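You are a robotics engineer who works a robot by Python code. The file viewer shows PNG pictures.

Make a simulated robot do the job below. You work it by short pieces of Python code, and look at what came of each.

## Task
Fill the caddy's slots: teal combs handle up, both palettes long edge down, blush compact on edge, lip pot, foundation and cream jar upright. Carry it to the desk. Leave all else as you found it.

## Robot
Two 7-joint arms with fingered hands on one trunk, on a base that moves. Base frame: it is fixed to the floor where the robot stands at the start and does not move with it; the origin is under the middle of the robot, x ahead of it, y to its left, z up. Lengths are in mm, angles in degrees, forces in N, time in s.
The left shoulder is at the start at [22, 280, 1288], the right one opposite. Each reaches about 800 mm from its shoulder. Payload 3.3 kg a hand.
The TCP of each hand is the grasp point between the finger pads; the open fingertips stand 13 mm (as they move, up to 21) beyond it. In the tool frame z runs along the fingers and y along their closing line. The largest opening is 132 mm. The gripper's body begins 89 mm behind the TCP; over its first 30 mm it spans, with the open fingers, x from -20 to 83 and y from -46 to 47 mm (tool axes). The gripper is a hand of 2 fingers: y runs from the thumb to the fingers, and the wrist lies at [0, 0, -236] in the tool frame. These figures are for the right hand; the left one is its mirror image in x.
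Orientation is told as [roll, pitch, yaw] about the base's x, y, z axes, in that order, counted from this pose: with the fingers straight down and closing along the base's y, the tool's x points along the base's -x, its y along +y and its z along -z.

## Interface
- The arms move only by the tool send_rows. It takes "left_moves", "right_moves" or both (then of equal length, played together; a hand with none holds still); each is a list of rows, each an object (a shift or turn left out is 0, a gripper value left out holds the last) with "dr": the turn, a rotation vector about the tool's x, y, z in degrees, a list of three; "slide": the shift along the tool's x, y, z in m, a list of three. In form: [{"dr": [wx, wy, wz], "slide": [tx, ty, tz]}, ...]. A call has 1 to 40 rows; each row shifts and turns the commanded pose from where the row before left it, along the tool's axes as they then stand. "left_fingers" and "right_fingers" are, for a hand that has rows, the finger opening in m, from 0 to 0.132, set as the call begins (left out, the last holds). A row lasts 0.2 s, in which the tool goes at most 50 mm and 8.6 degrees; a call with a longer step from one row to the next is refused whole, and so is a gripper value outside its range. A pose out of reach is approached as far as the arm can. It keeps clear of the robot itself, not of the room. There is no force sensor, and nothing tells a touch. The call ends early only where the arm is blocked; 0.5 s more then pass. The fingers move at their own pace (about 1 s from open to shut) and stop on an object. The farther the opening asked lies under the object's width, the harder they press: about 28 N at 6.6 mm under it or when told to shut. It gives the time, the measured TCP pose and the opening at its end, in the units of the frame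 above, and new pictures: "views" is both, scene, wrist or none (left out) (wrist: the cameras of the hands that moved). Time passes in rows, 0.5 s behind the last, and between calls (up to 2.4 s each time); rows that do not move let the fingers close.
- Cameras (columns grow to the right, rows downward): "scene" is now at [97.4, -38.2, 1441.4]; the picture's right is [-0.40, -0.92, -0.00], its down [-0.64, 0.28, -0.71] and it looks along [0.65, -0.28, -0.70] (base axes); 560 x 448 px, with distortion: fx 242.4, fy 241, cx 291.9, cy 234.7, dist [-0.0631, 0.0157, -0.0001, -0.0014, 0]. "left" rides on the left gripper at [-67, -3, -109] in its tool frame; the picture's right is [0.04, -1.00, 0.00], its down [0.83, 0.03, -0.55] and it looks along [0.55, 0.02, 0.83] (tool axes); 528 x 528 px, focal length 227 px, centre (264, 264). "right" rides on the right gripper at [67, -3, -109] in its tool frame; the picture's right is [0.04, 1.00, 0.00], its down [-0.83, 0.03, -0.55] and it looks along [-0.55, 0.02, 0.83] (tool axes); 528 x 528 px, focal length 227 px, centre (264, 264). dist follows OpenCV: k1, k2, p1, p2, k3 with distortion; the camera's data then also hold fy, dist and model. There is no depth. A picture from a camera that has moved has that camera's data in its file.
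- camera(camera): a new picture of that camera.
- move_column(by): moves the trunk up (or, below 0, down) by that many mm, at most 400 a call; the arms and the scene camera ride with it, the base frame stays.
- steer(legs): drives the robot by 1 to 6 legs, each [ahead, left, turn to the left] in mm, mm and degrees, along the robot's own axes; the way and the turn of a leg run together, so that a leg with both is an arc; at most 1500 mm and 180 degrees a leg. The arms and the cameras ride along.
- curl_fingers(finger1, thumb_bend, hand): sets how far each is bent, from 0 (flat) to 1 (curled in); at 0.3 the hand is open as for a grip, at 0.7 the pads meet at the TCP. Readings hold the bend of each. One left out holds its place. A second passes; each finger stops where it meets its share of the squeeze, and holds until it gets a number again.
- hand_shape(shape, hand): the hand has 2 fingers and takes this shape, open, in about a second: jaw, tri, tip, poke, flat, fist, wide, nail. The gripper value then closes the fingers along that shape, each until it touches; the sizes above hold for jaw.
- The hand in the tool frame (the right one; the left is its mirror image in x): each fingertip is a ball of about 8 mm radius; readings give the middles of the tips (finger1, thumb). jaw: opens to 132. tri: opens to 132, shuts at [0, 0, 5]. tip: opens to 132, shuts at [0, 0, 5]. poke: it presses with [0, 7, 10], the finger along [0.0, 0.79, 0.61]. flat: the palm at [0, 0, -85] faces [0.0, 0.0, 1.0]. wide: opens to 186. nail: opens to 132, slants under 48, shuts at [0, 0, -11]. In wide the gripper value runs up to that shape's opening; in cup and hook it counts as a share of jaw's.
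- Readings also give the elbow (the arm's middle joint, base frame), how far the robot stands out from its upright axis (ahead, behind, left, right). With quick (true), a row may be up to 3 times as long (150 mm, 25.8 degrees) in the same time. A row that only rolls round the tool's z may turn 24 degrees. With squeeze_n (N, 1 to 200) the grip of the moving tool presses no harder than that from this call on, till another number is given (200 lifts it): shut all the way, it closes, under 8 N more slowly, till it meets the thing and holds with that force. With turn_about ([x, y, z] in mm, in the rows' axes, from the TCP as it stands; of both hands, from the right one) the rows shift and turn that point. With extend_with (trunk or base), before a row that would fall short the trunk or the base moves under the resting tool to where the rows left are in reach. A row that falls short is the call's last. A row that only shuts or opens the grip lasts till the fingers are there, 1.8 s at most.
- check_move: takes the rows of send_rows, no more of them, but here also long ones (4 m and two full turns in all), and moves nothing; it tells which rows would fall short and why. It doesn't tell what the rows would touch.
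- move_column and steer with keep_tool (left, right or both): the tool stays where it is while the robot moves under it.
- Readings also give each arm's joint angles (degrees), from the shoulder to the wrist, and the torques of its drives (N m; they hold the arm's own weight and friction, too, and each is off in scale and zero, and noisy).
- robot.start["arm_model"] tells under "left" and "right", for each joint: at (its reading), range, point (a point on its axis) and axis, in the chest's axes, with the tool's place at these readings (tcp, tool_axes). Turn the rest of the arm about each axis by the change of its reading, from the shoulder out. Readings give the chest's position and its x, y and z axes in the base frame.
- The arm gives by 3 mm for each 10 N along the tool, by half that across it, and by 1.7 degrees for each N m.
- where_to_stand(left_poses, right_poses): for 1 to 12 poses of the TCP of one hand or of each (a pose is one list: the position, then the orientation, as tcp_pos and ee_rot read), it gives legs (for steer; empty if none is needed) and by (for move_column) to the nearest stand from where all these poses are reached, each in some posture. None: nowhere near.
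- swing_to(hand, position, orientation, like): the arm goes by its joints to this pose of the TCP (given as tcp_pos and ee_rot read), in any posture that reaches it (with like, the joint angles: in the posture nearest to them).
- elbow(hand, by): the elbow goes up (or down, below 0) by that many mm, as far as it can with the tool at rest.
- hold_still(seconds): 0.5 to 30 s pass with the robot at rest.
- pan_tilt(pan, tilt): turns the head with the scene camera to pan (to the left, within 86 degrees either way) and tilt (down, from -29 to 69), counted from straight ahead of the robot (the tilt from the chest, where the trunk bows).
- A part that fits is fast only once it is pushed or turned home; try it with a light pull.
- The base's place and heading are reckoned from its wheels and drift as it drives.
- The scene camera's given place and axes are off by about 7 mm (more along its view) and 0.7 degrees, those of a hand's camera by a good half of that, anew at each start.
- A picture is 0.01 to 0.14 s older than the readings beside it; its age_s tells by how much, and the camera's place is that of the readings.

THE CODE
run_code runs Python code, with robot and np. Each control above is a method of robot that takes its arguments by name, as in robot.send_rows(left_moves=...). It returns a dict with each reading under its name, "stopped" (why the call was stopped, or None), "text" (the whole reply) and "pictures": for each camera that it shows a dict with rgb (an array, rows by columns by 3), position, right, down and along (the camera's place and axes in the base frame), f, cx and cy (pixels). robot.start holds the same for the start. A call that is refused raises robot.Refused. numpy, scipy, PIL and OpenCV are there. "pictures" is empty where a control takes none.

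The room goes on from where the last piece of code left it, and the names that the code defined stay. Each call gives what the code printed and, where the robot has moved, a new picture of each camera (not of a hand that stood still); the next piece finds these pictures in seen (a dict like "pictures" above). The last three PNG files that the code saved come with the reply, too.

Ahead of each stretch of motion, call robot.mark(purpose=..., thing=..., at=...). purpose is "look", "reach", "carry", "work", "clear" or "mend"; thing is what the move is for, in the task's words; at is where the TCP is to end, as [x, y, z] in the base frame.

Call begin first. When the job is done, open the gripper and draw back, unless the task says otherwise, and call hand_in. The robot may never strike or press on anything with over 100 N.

Request:
begin()

```text
The code runs in /workdir/runs/start0.
time_s: 0.0
left_tcp_pos: [282.8, -21.6, 1137.1]
left_ee_rot: [0.1, 0.1, 0.0]
left_gripper_width: 131.9
left_shape: jaw
left_bend: [0.3, 0.3]
left_fingertips: [[-0.6, 73.9, 5.6], [0.4, -74.6, 5.0]]
left_joint angles: [122.9, -12.6, -88.8, 89.1, -83.7, 31.5, -76.1]
left_joint torques: [9.62, 3.95, 4.95, -1.84, 0.16, 0.07, -0.07]
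left_elbow: [261.1, 189.0, 1439.2]
right_tcp_pos: [310.3, -362.0, 960.5]
right_ee_rot: [0.0, -0.1, -0.1]
right_gripper_width: 131.8
right_shape: jaw
right_bend: [0.3, 0.3]
right_fingertips: [[0.0, 74.3, 4.1], [-0.1, -74.2, 5.3]]
right_joint angles: [93.1, 60.5, -98.8, 121.5, -83.8, -2.4, 60.8]
right_joint torques: [10.54, -0.56, 5.04, -0.21, 0.0, 0.04, 0.03]
right_elbow: [190.1, -519.5, 1292.8]
trunk travel left (down, up): [-570.0, 191.0]
robot x, y, heading: [0.5, 1.6, -0.0]
stands out: [375.0, 280.0, 340.0, 587.0]
chest position: [5.7, -2.6, 1287.9]
chest axes: [[0.9999, 0.0, -0.0112], [0.0, 1.0, 0.0021], [0.0112, -0.0021, 0.9999]]
head pan, tilt: [-23.6, 44.5]
at 0 s; pictures: scene, right, left
```

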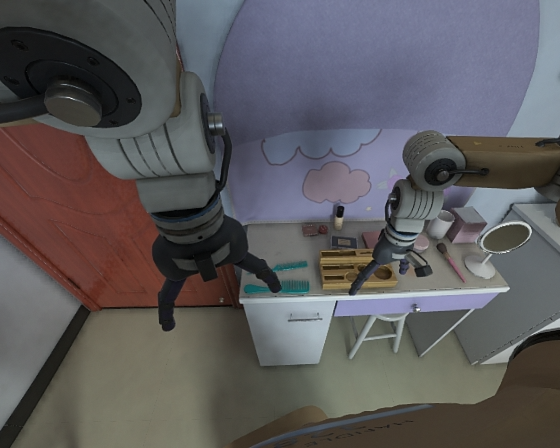

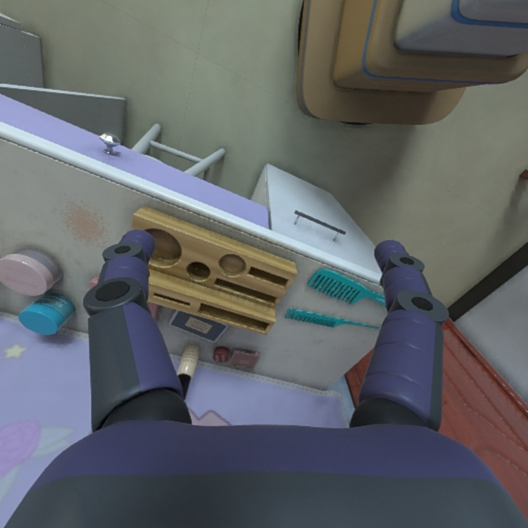

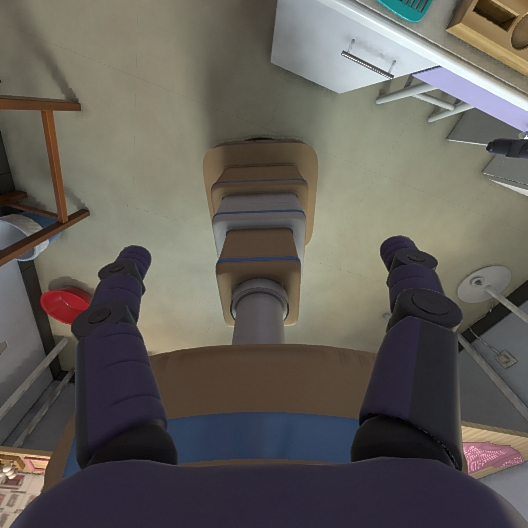

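```python
import numpy as np, json
from PIL import Image
s=robot.start
for k,v in s.items():
    if k not in('pictures','text'): print(k, v)
for c,p in s['pictures'].items():
    print(c,{k:(v if k!='rgb' else v.shape) for k,v in p.items()})
def up(p,box,f,name):
    im=Image.fromarray(p['rgb']).crop(box)
    im=im.resize((im.width*f,im.height*f),Image.BICUBIC); im.save(name)
up(s['pictures']['scene'],(230,180,540,330),4,'a.png')
up(s['pictures']['right'],(0,170,400,420),3,'b.png')
```

```text
stopped None
time_s 0.0
left_tcp_pos [282.8, -21.6, 1137.1]
left_ee_rot [0.1, 0.1, 0.0]
left_gripper_width 131.9
left_shape jaw
left_bend [0.3, 0.3]
left_fingertips [[-0.6, 73.9, 5.6], [0.4, -74.6, 5.0]]
left_joint angles [122.9, -12.6, -88.8, 89.1, -83.7, 31.5, -76.1]
left_joint torques [9.62, 3.95, 4.95, -1.84, 0.16, 0.07, -0.07]
left_elbow [261.1, 189.0, 1439.2]
right_tcp_pos [310.3, -362.0, 960.5]
right_ee_rot [0.0, -0.1, -0.1]
right_gripper_width 131.8
right_shape jaw
right_bend [0.3, 0.3]
right_fingertips [[0.0, 74.3, 4.1], [-0.1, -74.2, 5.3]]
right_joint angles [93.1, 60.5, -98.8, 121.5, -83.8, -2.4, 60.8]
right_joint torques [10.54, -0.56, 5.04, -0.21, 0.0, 0.04, 0.03]
right_elbow [190.1, -519.5, 1292.8]
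trunk travel left (down, up) [-570.0, 191.0]
robot x, y, heading [0.5, 1.6, -0.0]
stands out [375.0, 280.0, 340.0, 587.0]
chest position [5.7, -2.6, 1287.9]
chest axes [[0.9999, 0.0, -0.0112], [0.0, 1.0, 0.0021], [0.0112, -0.0021, 0.9999]]
head pan, tilt [-23.6, 44.5]
arm_model {'left': {'at': [122.91, -12.64, -88.84, 89.14, -83.73, 31.52, -76.11], 'range': [[-66.0, 170.0], [-23.0, 147.0], [-147.0, 147.0], [2.0, 144.0], [-84.0, 84.0], [-115.0, 115.0], [-172.0, 172.0]], 'point': [[15.8, 216.9, 0.5], [15.9, 283.0, 0.3], [87.3, 264.0, 46.9], [248.4, 192.0, 152.8], [235.6, -7.6, 149.6], [272.3, -16.7, 89.8], [273.1, -16.9, 34.8]], 'axis': [[0.0, -1.0, 0.0021], [-0.546, 0.0018, 0.8378], [-0.8175, 0.2176, -0.5332], [0.5421, -0.0216, -0.84], [-0.8203, 0.203, -0.5346], [0.2402, 0.9707, 0.0], [-0.0135, 0.0033, 0.9999]], 'slides': [False, False, False, False, False, False, False], 'tcp': [275.5, -17.5, -146.5], 'tool_axes': [[-0.9999, 0.0001, -0.0135], [0.0001, 1.0, -0.0033], [0.0135, -0.0033, -0.9999]]}, 'right': {'at': [93.13, 60.48, -98.8, 121.55, -83.81, -2.42, 60.84], 'range': [[-66.0, 170.0], [-23.0, 147.0], [-147.0, 147.0], [2.0, 144.0], [-84.0, 84.0], [-115.0, 115.0], [-172.0, 172.0]], 'point': [[15.8, -211.4, 1.4], [15.8, -277.5, 1.5], [58.8, -353.5, 4.2], [183.6, -517.1, 7.4], [303.8, -358.6, -14.1], [302.1, -357.4, -84.8], [302.9, -357.6, -139.8]], 'axis': [[0.0, -1.0, 0.0021], [0.0578, -0.0021, -0.9983], [0.4919, -0.8701, 0.0304], [0.0757, 0.0775, 0.9941], [0.873, -0.4868, -0.0285], [0.4871, 0.8733, 0.0033], [0.0136, -0.0038, -0.9999]], 'slides': [False, False, False, False, False, False, False], 'tcp': [305.3, -358.3, -321.1], 'tool_axes': [[-0.9999, -0.0002, -0.0136], [-0.0001, 1.0, -0.0038], [0.0136, -0.0038, -0.9999]]}}
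scene {'position': array([  97.4,  -38.2, 1441.4]), 'right': array([-4.003e-01, -9.164e-01, -7.000e-04]), 'down': array([-0.6441,  0.2819, -0.7111]), 'along': array([ 0.6518, -0.2842, -0.7031]), 'f': 242.4, 'cx': 291.9, 'cy': 234.7, 'fy': 241.0, 'dist': array([-0.0631,  0.0157, -0.0001, -0.0014,  0.    ]), 'model': 'radial', 'age_s': 0.043, 'rgb': (448, 560, 3)}
right {'position': array([ 244.1, -365.6, 1068.9]), 'right': array([-0.0402,  0.9992,  0.0012]), 'down': array([0.833 , 0.0328, 0.5523]), 'along': array([ 0.5518,  0.0233, -0.8337]), 'f': 226.6, 'cx': 264.0, 'cy': 264.0, 'age_s': 0.051, 'rgb': (528, 528, 3)}
left {'position': array([ 349.7,  -24.5, 1244.2]), 'right': array([-0.04  , -0.9992, -0.0016]), 'down': array([-0.8318,  0.0324,  0.554 ]), 'along': array([-0.5535,  0.0234, -0.8325]), 'f': 226.6, 'cx': 264.0, 'cy': 264.0, 'age_s': 0.046, 'rgb': (528, 528, 3)}
at 0 s; pictures: a.png, b.png
```

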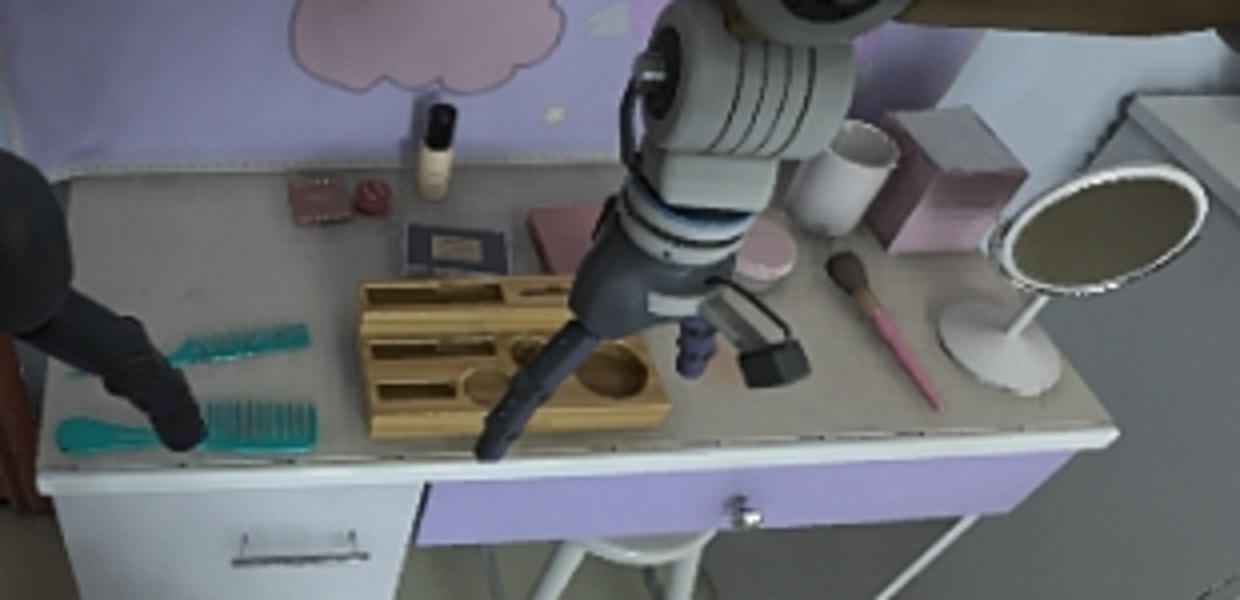

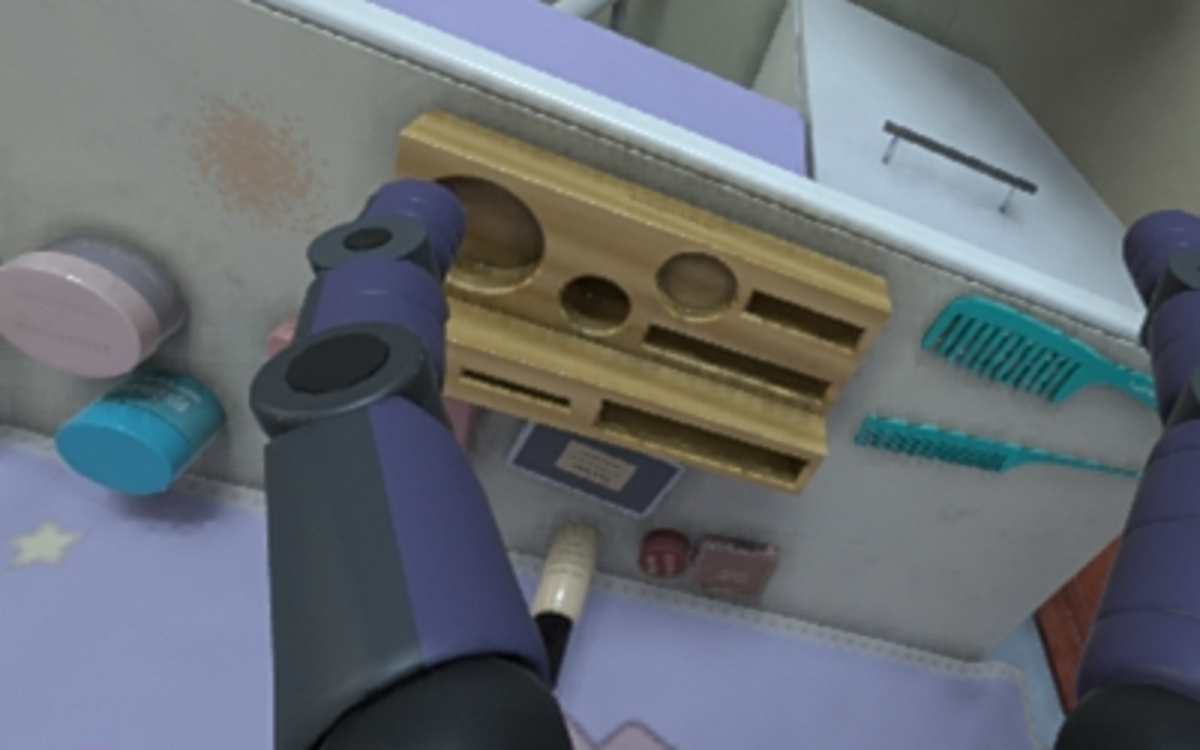

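```python
import cv2
from scipy.spatial.transform import Rotation as Rot
np.set_printoptions(precision=1,suppress=True)
def ray(p,u,v):
    fx=p['f']; fy=p.get('fy',fx)
    if 'dist' in p and p['dist'] is not None:
        K=np.array([[fx,0,p['cx']],[0,fy,p['cy']],[0,0,1.]])
        x,y=cv2.undistortPointsIter(np.array([[[u,v]]],float),K,np.array(p['dist'],float),None,None,(3,100,1e-9))[0,0]
    else: x,y=(u-p['cx'])/fx,(v-p['cy'])/fy
    d=x*np.array(p['right'])+y*np.array(p['down'])+np.array(p['along'])
    return np.array(p['position'],float),d/np.linalg.norm(d)
def onz(p,u,v,z):
    o,d=ray(p,u,v); return o+d*(z-o[2])/d[2]
def proj(p,X):
    X=np.atleast_2d(np.array(X,float))-np.array(p['position'])
    z=X@np.array(p['along']); x=X@np.array(p['right'])/z; y=X@np.array(p['down'])/z
    if 'dist' in p and p['dist'] is not None:
        k1,k2,p1,p2,k3=p['dist']; r2=x*x+y*y; f=1+k1*r2+k2*r2**2+k3*r2**3
        x,y=x*f+2*p1*x*y+p2*(r2+2*x*x), y*f+p1*(r2+2*y*y)+2*p2*x*y
    return np.c_[x*p['f']+p['cx'],y*p.get('fy',p['f'])+p['cy']]
def tri(obs):
    A=np.zeros((3,3));b=np.zeros(3);rs=[]
    for p,u,v in obs:
        o,d=ray(p,u,v);M=np.eye(3)-np.outer(d,d);A+=M;b+=M@o;rs.append((o,M))
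    X=np.linalg.solve(A,b); return X,[round(float(np.linalg.norm(M@(X-o))),1) for o,M in rs]
S0=s['pictures']['scene'];R0=s['pictures']['right'];L0=s['pictures']['left']
def a(x,y): return (S0,230+x/4-.5,180+y/4-.5)
def b(x,y): return (R0,x/3-.5,170+y/3-.5)
print('comb tip',tri([a(316,445),b(965,297)]))
print('comb2 tip',tri([a(308,335),b(860,430)]))
print('lip pot',tri([a(372,192),b(664,555)]))
print('palette',tri([a(456,247),b(595,466)]))
print('knob',tri([a(745,515),(R0,109,140)]))
print('caddy fl top',tri([a(371,418),b(890,313)]))
print('caddy fr top',tri([a(671,405),b(402,133)]))
print('caddy bl top',tri([a(360,283),b(800,492)]))
print('table bl',tri([a(75,178),b(985,655)]))
for n,q in dict(fl=a(38,475),fr=a(1118,428),bl=a(75,178)).items(): print(n,onz(*q,750))
```

```text
comb tip (array([ 466.3, -259.3,  752.2]), [6.1, 6.1])
comb2 tip (array([ 583.2, -307.9,  741. ]), [4.0, 4.0])
lip pot (array([ 729.2, -452.3,  740.8]), [5.6, 5.6])
palette (array([ 627.5, -493.7,  738.7]), [3.6, 3.6])
knob (array([ 285.3, -574.8,  711.8]), [4.1, 4.1])
caddy fl top (array([ 462. , -305.2,  773. ]), [4.2, 4.2])
caddy fr top (array([ 366.6, -534.3,  781.8]), [4.9, 4.9])
caddy bl top (array([ 573.7, -350.4,  802.7]), [4.6, 4.6])
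table bl (array([ 867.5, -169.3,  744.4]), [8.6, 8.6])
fl [538.3 -44.5 750. ]
fr [ 200.7 -905.3  750. ]
bl [ 872.5 -173.6  750. ]
at 0 s; pictures: none, as the robot has not moved
```

```python
robot.mark(purpose="look",thing="desk",at=[310,-362,960])
r1=robot.pan_tilt(pan=-86,tilt=25); P1=r1['pictures']['scene']
r2=robot.pan_tilt(pan=86,tilt=25); P2=r2['pictures']['scene']
up(P1,(0,0,560,448),2,'a.png');up(P2,(0,0,560,448),2,'b.png')
up(L0,(0,0,528,528),2,'c.png')
print(r2['text'])
```

```text
time_s: 4.7
left_tcp_pos: [282.9, -21.2, 1137.0]
left_ee_rot: [0.1, 0.1, 0.0]
left_gripper_width: 131.9
left_shape: jaw
left_bend: [0.3, 0.3]
left_fingertips: [[-0.6, 73.9, 5.6], [0.4, -74.6, 5.0]]
left_joint angles: [122.9, -12.7, -88.9, 89.0, -83.8, 31.6, -76.2]
left_joint torques: [9.71, 4.16, 4.9, -1.7, 0.16, 0.06, -0.06]
left_elbow: [261.1, 189.0, 1439.2]
right_tcp_pos: [310.4, -362.0, 960.2]
right_ee_rot: [0.1, 0.0, -0.1]
right_gripper_width: 131.8
right_shape: jaw
right_bend: [0.3, 0.3]
right_fingertips: [[0.0, 74.3, 4.1], [-0.1, -74.2, 5.3]]
right_joint angles: [93.0, 60.5, -98.8, 121.4, -83.8, -2.4, 60.7]
right_joint torques: [10.33, -0.49, 5.04, -0.19, 0.01, 0.03, 0.01]
right_elbow: [187.8, -521.8, 1292.3]
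trunk travel left (down, up): [-570.0, 191.0]
robot x, y, heading: [0.5, 1.6, -0.0]
stands out: [375.0, 280.0, 340.0, 587.0]
chest position: [5.7, -2.5, 1287.9]
chest axes: [[0.9999, 0.0, -0.0112], [0.0, 1.0, 0.0021], [0.0112, -0.0021, 0.9999]]
head pan, tilt: [85.9, 25.1]
at 5 s; pictures: scene, a.png, b.png, c.png
```

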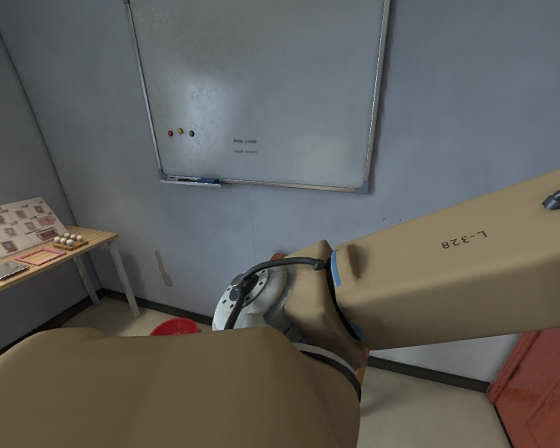

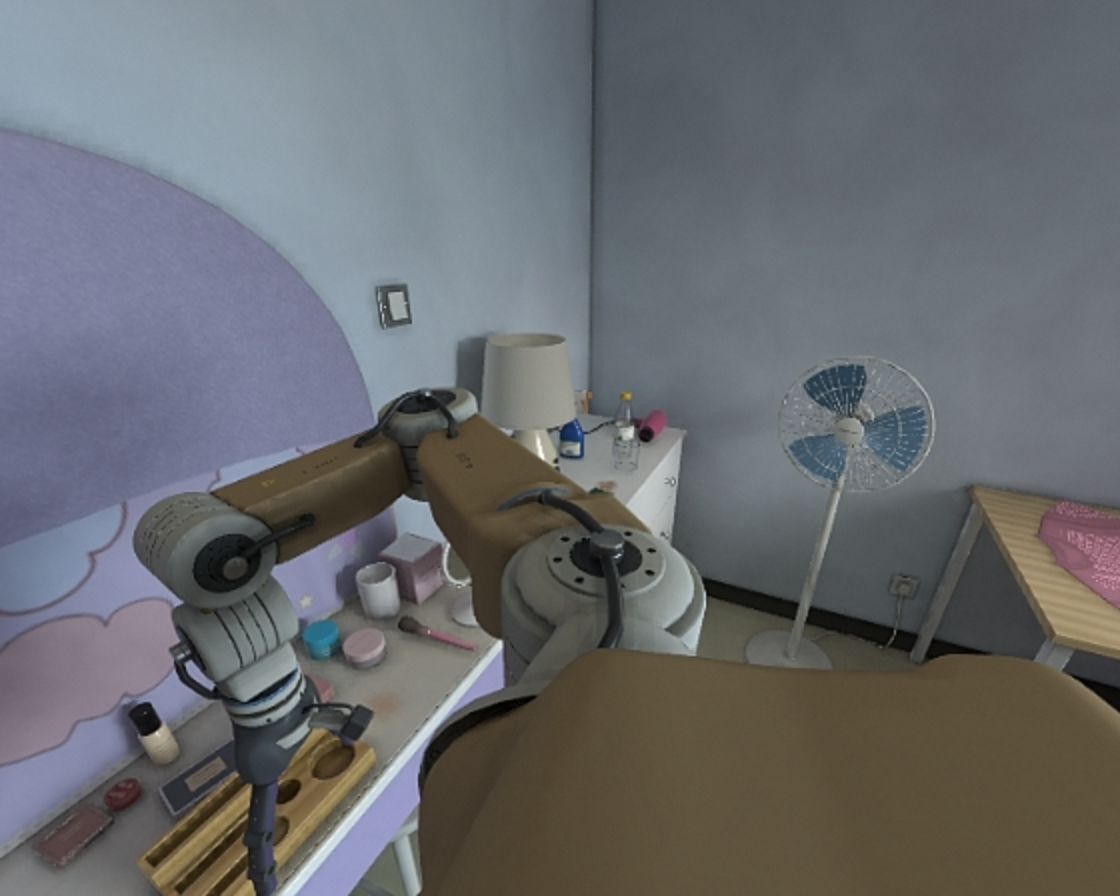

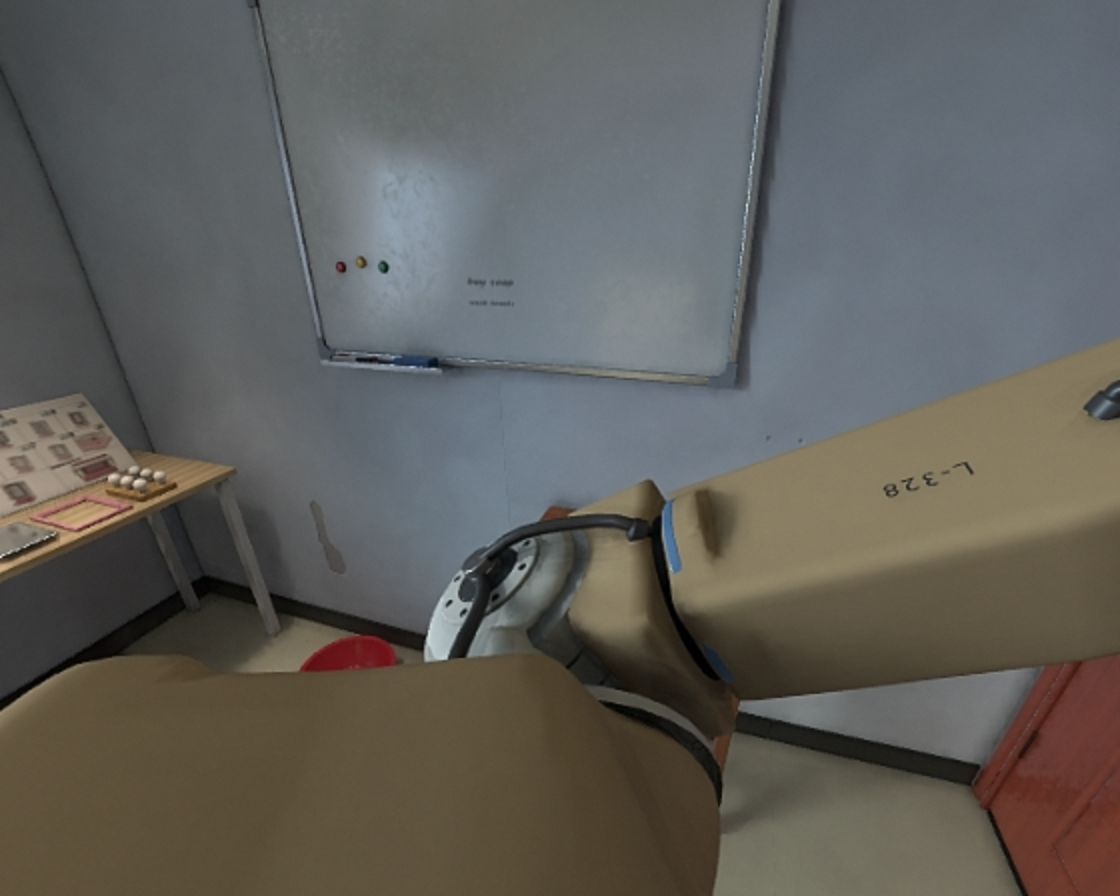

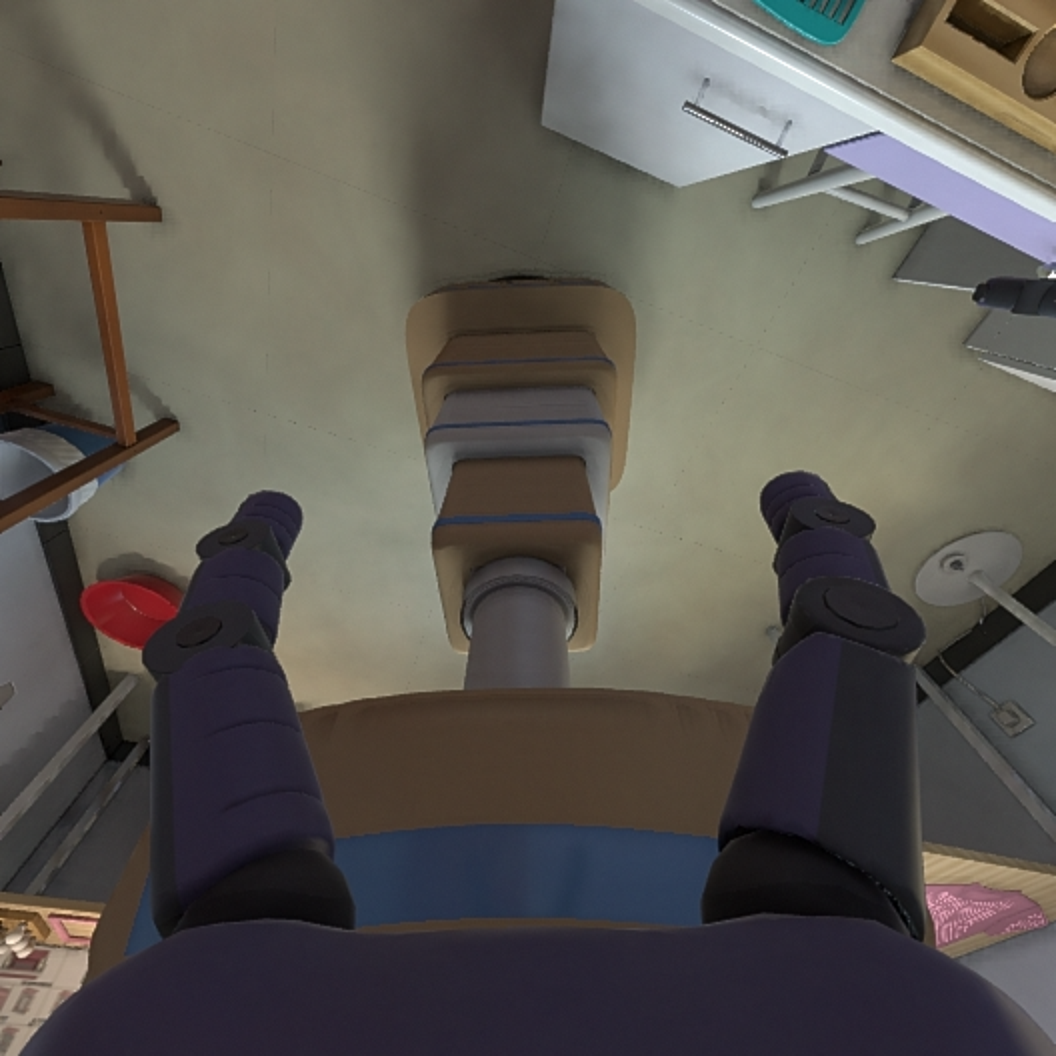

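```python
# table frame: X to the wall, Y to the left
psi=np.radians(-21.4)
def Rz(t): return np.array([[np.cos(t),-np.sin(t),0],[np.sin(t),np.cos(t),0],[0,0,1]])
RT=Rz(psi)
def B(p): return np.array(p,float)@RT.T
def T(p): return np.array(p,float)@RT
from PIL import ImageDraw
def ortho(p,z,xr,yr,sc,grid=50,name=None):
    xs=np.arange(xr[1],xr[0],-1/sc); ys=np.arange(yr[1],yr[0],-1/sc)
    Y,X=np.meshgrid(ys,xs); P=B(np.c_[X.ravel(),Y.ravel(),np.full(X.size,z)])
    uv=proj(p,P).astype(np.float32)
    bad=((P-p['position'])@p['along'])<1; uv[bad]=-10
    im=cv2.remap(p['rgb'],uv[:,0].reshape(X.shape),uv[:,1].reshape(X.shape),cv2.INTER_CUBIC)
    im=Image.fromarray(im); d=ImageDraw.Draw(im,'RGBA')
    if grid:
        for x in range(int(np.ceil(xr[0]/grid))*grid,int(xr[1])+1,grid):
            r=(xr[1]-x)*sc; d.line([(0,r),(im.width,r)],fill=(255,255,0,50)); d.text((2,r),str(x),fill=(255,255,0,255))
        for y in range(int(np.ceil(yr[0]/grid))*grid,int(yr[1])+1,grid):
            c=(yr[1]-y)*sc; d.line([(c,0),(c,im.height)],fill=(255,255,0,50)); d.text((c+2,2),str(y),fill=(255,255,0,255))
    if name: im.save(name)
    return im
ortho(S0,738,(450,950),(-850,220),1.3,name='a.png')
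ortho(R0,738,(450,950),(-850,220),1.3,name='b.png')
ortho(P1,738,(450,950),(-850,220),1.3,name='c.png')
for n,q in dict(cab1=(L0,272,62),cab2=(L0,340,93),st1=(L0,378,102),st2=(L0,430,119),side=(L0,448,139)).items(): print(n,T(onz(*q,0)))
for n,q in dict(cab2=(R0,268,164),st1=(R0,222,153),st2=(R0,157,128),side=(R0,124,97)).items(): print(n,T(onz(*q,0)))
print(tri([(L0,316,148),(R0,303,115)]),tri([(L0,205,150),(R0,462,112)]))
```

```text
cab1 [511.4 133.1   0. ]
cab2 [ 512.8 -184.4    0. ]
st1 [ 539.9 -360.9    0. ]
st2 [ 563.9 -625.6    0. ]
side [ 526.3 -765.1    0. ]
cab2 [ 520.6 -160.5    0. ]
st1 [ 559.8 -358.3    0. ]
st2 [ 577.8 -627.3    0. ]
side [ 525.  -758.6    0. ]
(array([ 231.9, -235.9,  200.4]), [10.7, 10.7]) (array([228.1, 212.4, 269.1]), [12.2, 12.2])
at 5 s; pictures: a.png, b.png, c.png
```

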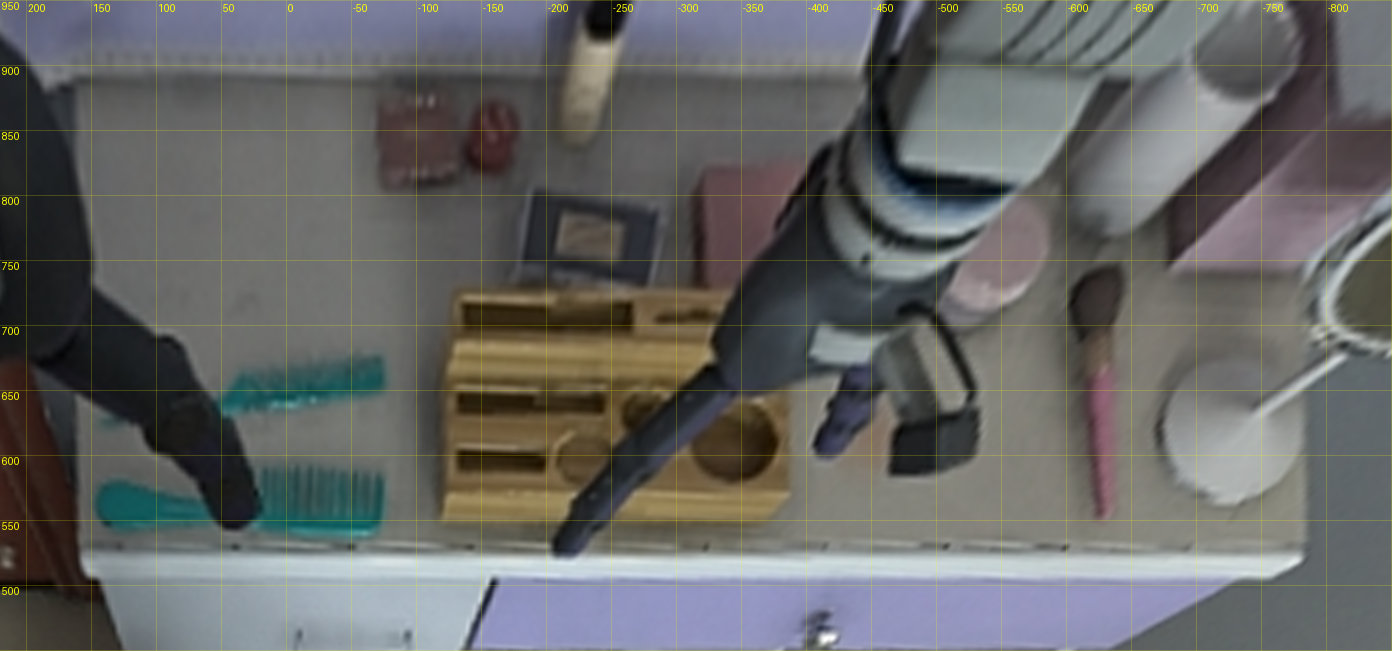

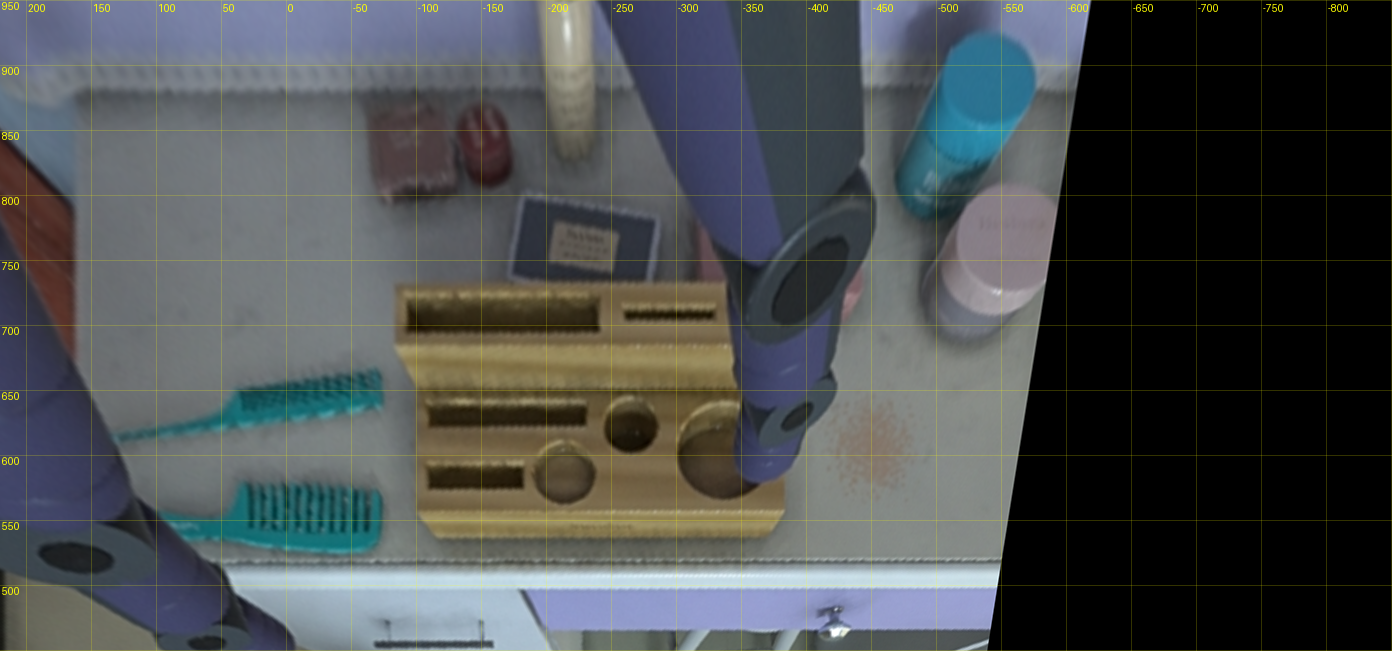

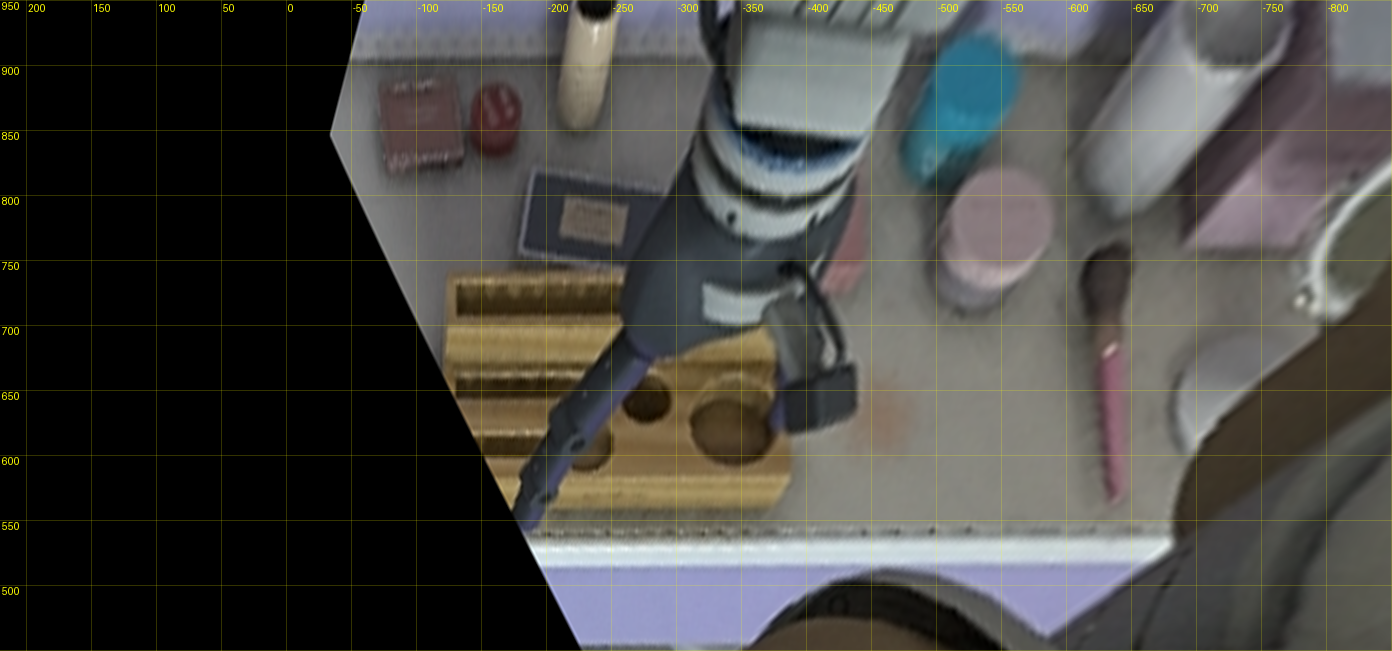

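```python
from scipy.optimize import least_squares
AM=s['arm_model']
def rv(a,t):
    a=np.array(a,float);a/=np.linalg.norm(a);K=np.array([[0,-a[2],a[1]],[a[2],0,-a[0]],[-a[1],a[0],0]])
    return np.eye(3)+np.sin(t)*K+(1-np.cos(t))*K@K
def fk(h,q):
    m=AM[h];R=np.eye(3);t=np.zeros(3);pts=[];axs=[]
    for i in range(7):
        p=np.array(m['point'][i]);a_=np.array(m['axis'][i])
        pts.append(R@p+t);axs.append(R@a_)
        Ri=rv(a_,np.radians(q[i]-m['at'][i]))
        t=t+R@(p-Ri@p);R=R@Ri
    return R@np.array(m['tcp'])+t,R@np.array(m['tool_axes']).T,np.array(pts),np.array(axs)
R00=np.diag([-1.,1,-1])
def e2R(e): return Rot.from_euler('xyz',e,degrees=True).as_matrix()@R00
def R2e(R): return Rot.from_matrix(R@R00).as_euler('xyz',degrees=True)
def ik1(h,p,R,q0,it=80,margin=3):
    rg=np.array(AM[h]['range']);lo=rg[:,0]+margin;hi=rg[:,1]-margin
    q=np.clip(np.array(q0,float),lo,hi)
    for k in range(it):
        P,Q,pts,axs=fk(h,q)
        e=np.r_[p-P,200*Rot.from_matrix(R@Q.T).as_rotvec()]
        if np.linalg.norm(e)<0.3: return q,np.linalg.norm(e)
        J=np.r_[np.cross(axs,P-pts).T,200*axs.T]
        free=np.ones(7,bool)
        for _ in range(3):
            Jf=J*free; dq=Jf.T@np.linalg.solve(Jf@Jf.T+100*np.eye(6),e)
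            bad=((q<=lo+1e-6)&(dq<0))|((q>=hi-1e-6)&(dq>0))
            if not bad.any():break
            free&=~bad
        dq=np.degrees(dq);m=np.abs(dq).max()
        if m>20:dq*=20/m
        q=np.clip(q+dq,lo,hi)
    return q,np.linalg.norm(e)
rng=np.random.default_rng(0)
def iks(h,p,R,n=12):
    rg=np.array(AM[h]['range']);out=[]
    for k in range(n):
        q,e=ik1(h,p,R,rg[:,0]+rng.random(7)*(rg[:,1]-rg[:,0]),it=50)
        if e<0.5: out.append(q)
    return out
print(fk('right',s['right_joint angles'])[2]); print(fk('right',np.zeros(7)))
print(fk('left',np.zeros(7)))
def Rzy(z,y):
    z=np.array(z,float);z/=np.linalg.norm(z);y=np.array(y,float);y=y-z*(y@z);y/=np.linalg.norm(y)
    return np.c_[np.cross(y,z),y,z]
print(robot.where_to_stand(right_poses=[list(B([850,-220,800]))+list(R2e(RT@Rzy([.5,0,-.86],[0,1,0]))),list(B([600,-260,800]))+list(R2e(RT@Rzy([1,0,0],[0,1,0])))])['text'])
```

```text
[[  15.8 -211.4    1.4]
 [  15.8 -277.5    1.5]
 [  58.8 -353.5    4.2]
 [ 183.5 -517.2    7.3]
 [ 303.9 -358.8  -14.3]
 [ 302.2 -357.6  -85. ]
 [ 302.9 -357.8 -140. ]]
(array([  18.3, -279. , -794.8]), array([[-0.,  1.,  0.],
       [ 1., -0., -0.],
       [-0.,  0., -1.]]), array([[  15.8, -211.4,    1.4],
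       [  15.8, -277.5,    1.5],
       [  16.1, -277.7,  -85.8],
       [  45. , -278. , -289.6],
       [  17.3, -278.4, -487.7],
       [  17.6, -278.6, -558.4],
       [  17.7, -278.7, -613.4]]), array([[ 0., -1.,  0.],
       [-1., -0., -0.],
       [ 0., -0., -1.],
       [-0., -1.,  0.],
       [-1.,  0., -0.],
       [-0., -1.,  0.],
       [ 0., -0., -1.]]))
(array([  18.3,  281.5, -796. ]), array([[-0.,  1.,  0.],
       [ 1.,  0., -0.],
       [-0.,  0., -1.]]), array([[  15.8,  216.9,    0.5],
       [  15.7,  283. ,    0.3],
       [  16. ,  282.8,  -87. ],
       [  45. ,  282.5, -290.8],
       [  17.3,  282. , -488.9],
       [  17.5,  281.9, -559.7],
       [  17.7,  281.8, -614.7]]), array([[ 0., -1.,  0.],
       [ 1.,  0.,  0.],
       [-0.,  0.,  1.],
       [ 0., -1.,  0.],
       [ 1.,  0.,  0.],
       [ 0., -1.,  0.],
       [-0.,  0.,  1.]]))
solution.py:74: UserWarning: Gimbal lock detected. Setting third angle to zero since it is not possible to uniquely determine all angles.
legs: [[150.0, -75.0, 0.0]]
by: -200.0
at 5 s; pictures: scene
```

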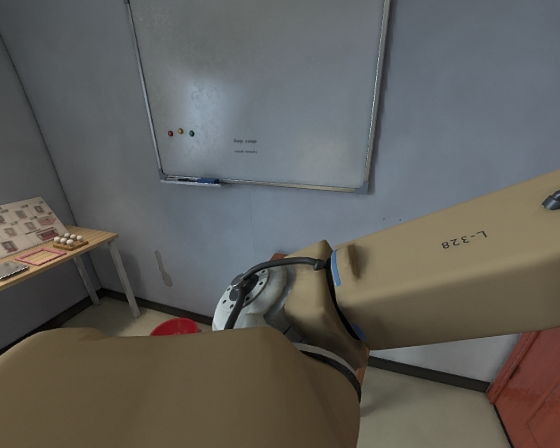

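```python
robot.mark(purpose="reach",thing="caddy",at=list(map(float,B([490,-552,960]))))
r=robot.pan_tilt(pan=0,tilt=52)
r=robot.steer(legs=[[142,-222,-21.4]])
print(r['text'])
S1=r['pictures']['scene']
R1=robot.camera(camera='right')['pictures']['right']
L1=robot.camera(camera='left')['pictures']['left']
ortho(S1,738,(450,950),(-850,220),1.3,name='a.png')
ortho(R1,738,(450,950),(-850,220),1.3,name='b.png')
```

```text
time_s: 8.7
left_tcp_pos: [351.8, -364.8, 1136.3]
left_ee_rot: [0.1, 0.1, -21.8]
left_gripper_width: 131.9
left_shape: jaw
left_bend: [0.3, 0.3]
left_fingertips: [[-0.6, 73.9, 5.6], [0.4, -74.6, 5.0]]
left_joint angles: [122.8, -12.2, -88.6, 89.8, -83.8, 31.5, -75.9]
left_joint torques: [10.01, 3.61, 4.79, -1.56, 0.29, 0.08, -0.06]
left_elbow: [405.4, -163.1, 1438.1]
right_tcp_pos: [251.5, -692.0, 961.2]
right_ee_rot: [-0.1, 0.0, -21.6]
right_gripper_width: 131.8
right_shape: jaw
right_bend: [0.3, 0.3]
right_fingertips: [[0.0, 74.3, 4.1], [-0.1, -74.2, 5.3]]
right_joint angles: [93.2, 60.3, -98.7, 121.9, -83.9, -2.4, 61.3]
right_joint torques: [10.19, -0.06, 4.74, -0.49, 0.03, 0.11, 0.06]
right_elbow: [82.2, -795.0, 1291.7]
trunk travel left (down, up): [-570.0, 191.0]
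robot x, y, heading: [97.8, -244.9, -22.1]
stands out: [374.0, 296.0, 341.0, 585.0]
chest position: [100.8, -246.2, 1287.0]
chest axes: [[0.9288, -0.3705, -0.0107], [0.3705, 0.9288, 0.0005], [0.0097, -0.0045, 0.9999]]
head pan, tilt: [0.0, 52.0]
at 9 s; pictures: scene, right, left, a.png, b.png
```

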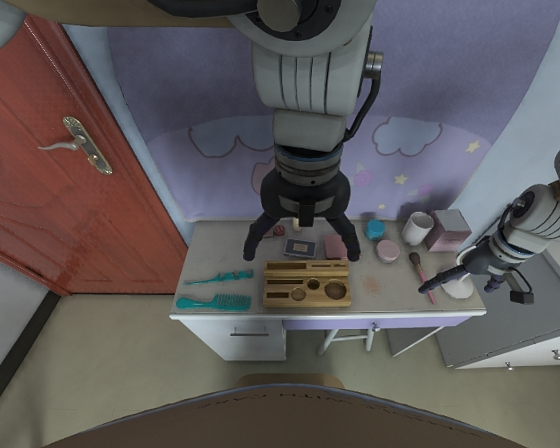

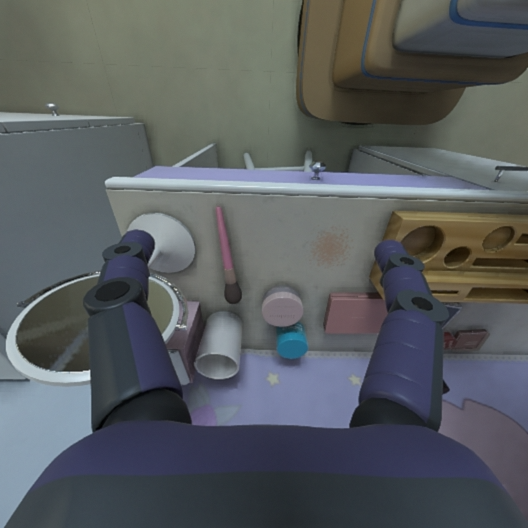

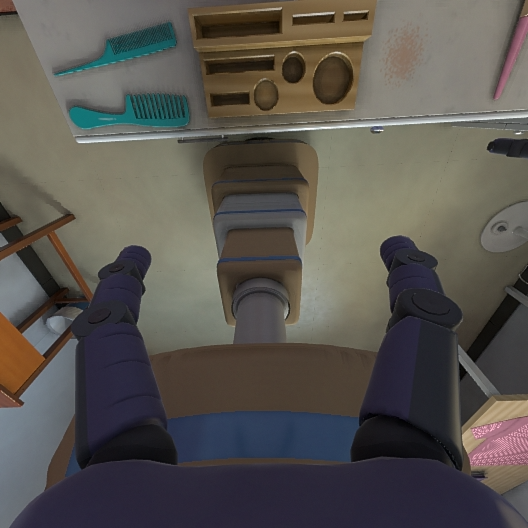

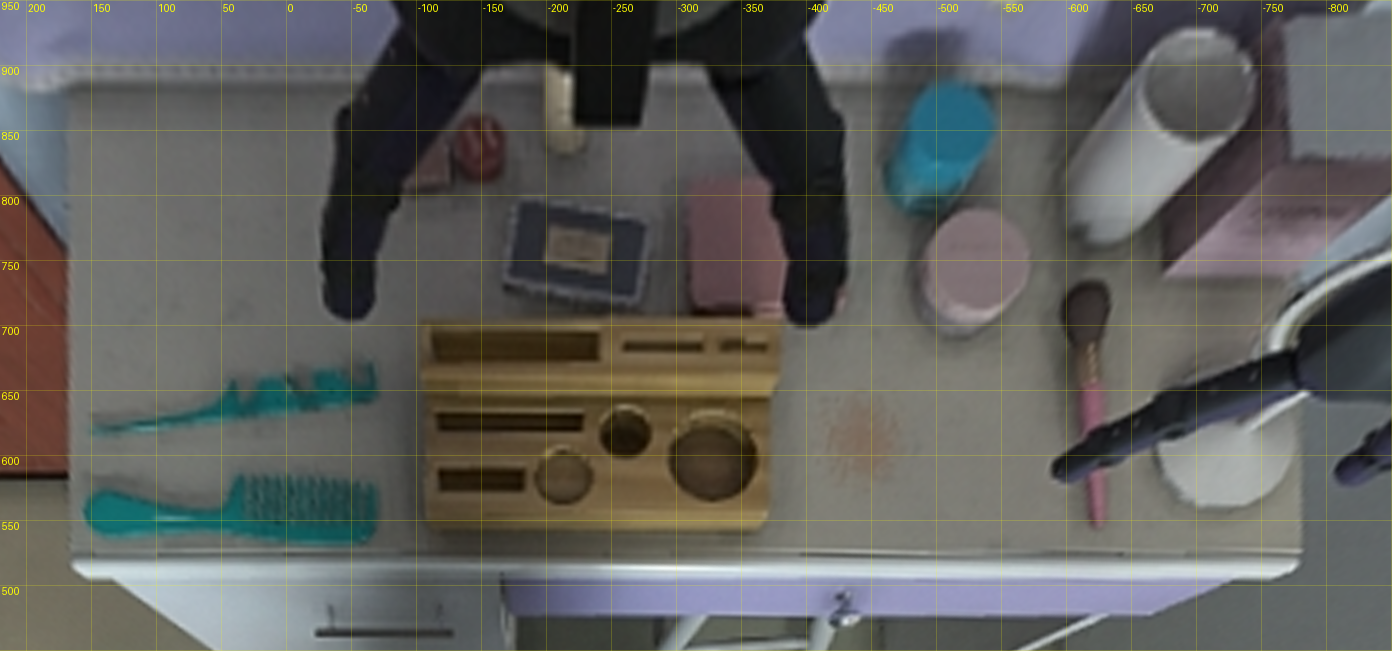

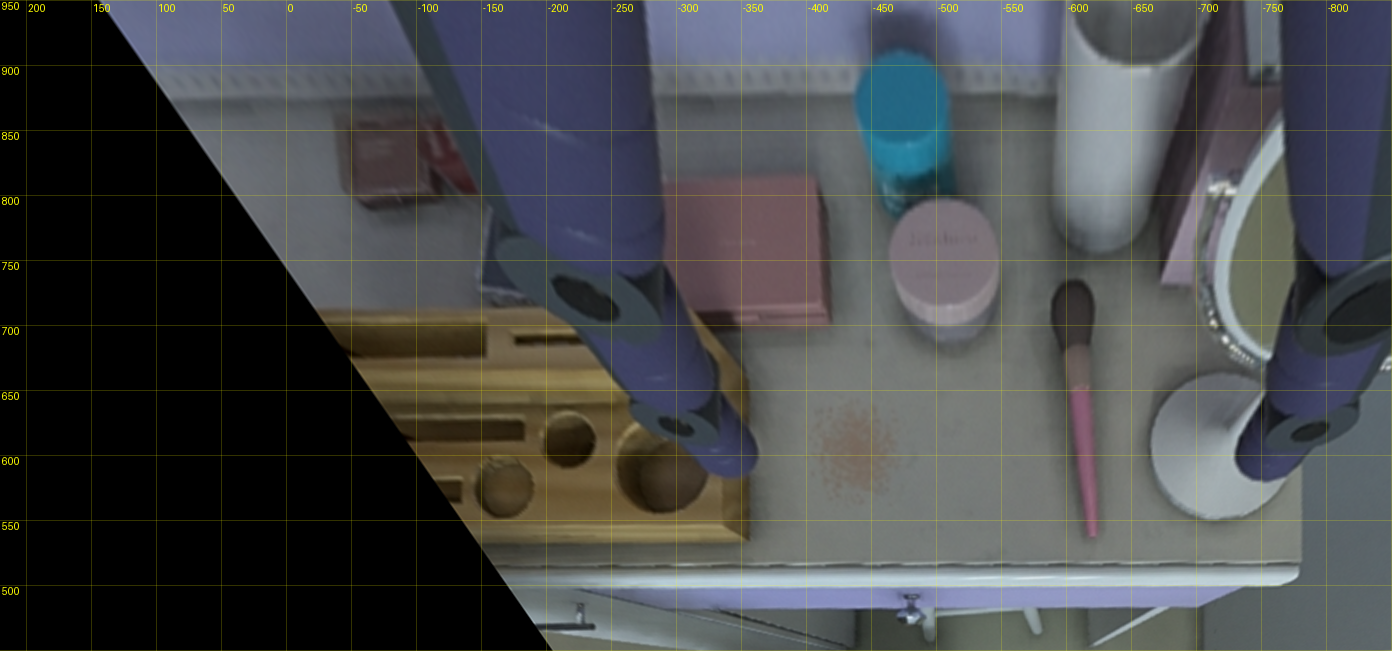

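```python
import warnings; warnings.filterwarnings('ignore')
cur=r
def chest(r=None,dz=0):
    r=r or cur
    return np.array(r['chest position'])+[0,0,dz],np.array(r['chest axes']).T
def toC(pT,RTt,dz=0):
    c,C=chest(None,dz); return C.T@(B(pT)-c),C.T@RT@RTt
def ori(h,tilt,yaw=0,cam='up'):
    # fingers tilted from straight down toward the wall by tilt, then yaw about z; camera on the upper/far side or lower/near side
    t=np.radians(tilt); z=[np.sin(t),0,-np.cos(t)]
    y=[0,1,0] if (h=='right')==(cam=='down') else [0,-1,0]
    return Rz(np.radians(yaw))@Rzy(z,y)
tests=[('right','navy g',[750,-222,746],ori('right',35,-5,'up')),
('right','navy p',[612,-170,790],ori('right',55,0,'down')),
('right','pink g',[745,-365,748],ori('right',30,0,'up')),
('right','pink p',[650,-170,815],ori('right',60,0,'down')),
('left','blush g',[828,-95,747],ori('left',40,3,'up')),
('left','blush p',[575,-148,790],ori('left',50,0,'down')),
('left','lip g',[830,-148,750],ori('left',35,-20,'up')),
('left','lip p',[575,-212,780],ori('left',35,-20,'up')),
('right','found g',[845,-213,815],ori('right',45,30,'up')),
('right','found p',[607,-257,825],ori('right',45,30,'up')),
('right','jar g',[812,-487,780],ori('right',25,0,'up')),
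('right','jar p',[590,-322,790],ori('right',25,0,'up')),
('left','comb g',[550,70,742],ori('left',0,90,'up')),
('left','comb2 g',[640,30,742],ori('left',0,100,'up')),
('left','comb p',[650,-280,890],ori('left',90,0,'up')),
('left','comb2 p',[650,-340,860],ori('left',90,0,'up')),
]
print(T(cur['chest position']))
for dz in(-130,-200,-270):
  print('dz',dz)
  for h,n,p,R in tests:
    qs=iks(h,*toC(p,R,dz),n=10)
    if qs:
        rg=np.array(AM[h]['range']); mg=[np.minimum(q-rg[:,0],rg[:,1]-q).min() for q in qs]; q=qs[int(np.argmax(mg))]
        print(' ',n,len(qs),q.round(0),round(max(mg)))
    else: print(' ',n,'none')
up(L1,(40,0,400,150),4,'a.png'); up(S1,(165,205,415,320),6,'b.png'); up(R1,(240,190,528,380),5,'c.png')
```

```text
[ 183.7 -192.4 1287. ]
dz -130
  navy g 3 [  64.  -13.  -78.   34.  -40.  -48. -158.] 10
  navy p 2 [  48.  -10. -112.   77.   76.  -86.  -55.] 8
  pink g 4 [ 32. -13. -13.  68.  34. -69.  71.] 10
  pink p 3 [  50.   -9. -108.   76.   67.  -82.  -49.] 14
  blush g 7 [ 62. -14. -55.  13. -11. -38. 155.] 9
  blush p 2 [  -1.  -19.  -53.  102.   77.  -39. -128.] 4
  lip g none
  lip p 3 [ 27.   0. -69. 100.  31. -86. 111.] 23
  found g 6 [ 67. -14. -21.  11. -18. -30. 103.] 9
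  found p 4 [  72.   28.  -96.  116.  -45.  -54. -148.] 24
  jar g 6 [ 60.  11. -18.  33. -38. -58. 133.] 31
  jar p 4 [ 105.    2. -133.  109.  -51.  -23.  -77.] 14
  comb g 1 [ 74.  36. -91.  95. -80. -14. -32.] 4
  comb2 g 5 [  90.   14. -123.   66.  -59.   13.  -24.] 24
  comb p none
  comb2 p none
dz -200
  navy g 4 [ 50. -10. -47.  60. -10. -78. 151.] 13
  navy p 3 [  63.   -6. -111.   95.   51. -102.  -30.] 13
  pink g 4 [  86.   17. -100.   72.  -60.  -25. -128.] 24
  pink p 1 [ 56.  -5. -76.  91. -52. -97.  38.] 18
  blush g 5 [ 60.  -3. -50.  43. -23. -58. 161.] 11
  blush p 1 [  53.   11.  -92.  117.    9. -107.   -6.] 8
  lip g 6 [ 71. -13. -36.  13. -28. -41. 131.] 10
  lip p 3 [  41.   -1.  -77.  106.   52. -102.  101.] 13
  found g 7 [  93.   -7. -126.   39.  -25.    8. -146.] 16
  found p 3 [ 34.   9. -61. 122.  76. -98.  54.] 8
  jar g 7 [ 55.   4.   2.  53. -19. -82. 106.] 27
  jar p 1 [ 116.    5. -127.  116.  -55.  -15.  -74.] 20
  comb g 3 [ 113.   27. -137.  108.  -50.    9.  -14.] 10
  comb2 g 2 [  95.   18. -112.   71.  -72.   11.  -26.] 12
  comb p none
  comb2 p none
dz -270
  navy g 2 [ 105.  -19. -130.   57.  -55.    0.  -93.] 4
  navy p 1 [  41.  -12.  -55.  102.  -55. -112.   17.] 3
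  pink g 4 [ 101.   16. -110.   79.  -61.  -13. -117.] 23
  pink p 1 [  47.  -14.  -51.   94.  -72. -110.   30.] 5
  blush g 5 [ 102.  -13. -143.   49.  -40.    4. -100.] 4
  blush p none
  lip g 8 [ 61. -16. -13.  43.  -6. -69.  98.] 7
  lip p 5 [ 126.  -14. -120.  110.  -51.  -14.  -76.] 9
  found g 5 [ 79.  -5. -43.  33. -49. -37. 149.] 18
  found p 5 [  95.   23.  -84.  126.  -79.  -35. -111.] 5
  jar g 7 [ 104.   15. -123.   45.  -55.   16. -142.] 24
  jar p none
  comb g 2 [ 108.   36. -108.  109.  -78.   10.  -18.] 6
  comb2 g none
  comb p 4 [  85.  -19. -114.   87.    9. -107. -167.] 4
  comb2 p none
at 9 s; pictures: a.png, b.png, c.png
```

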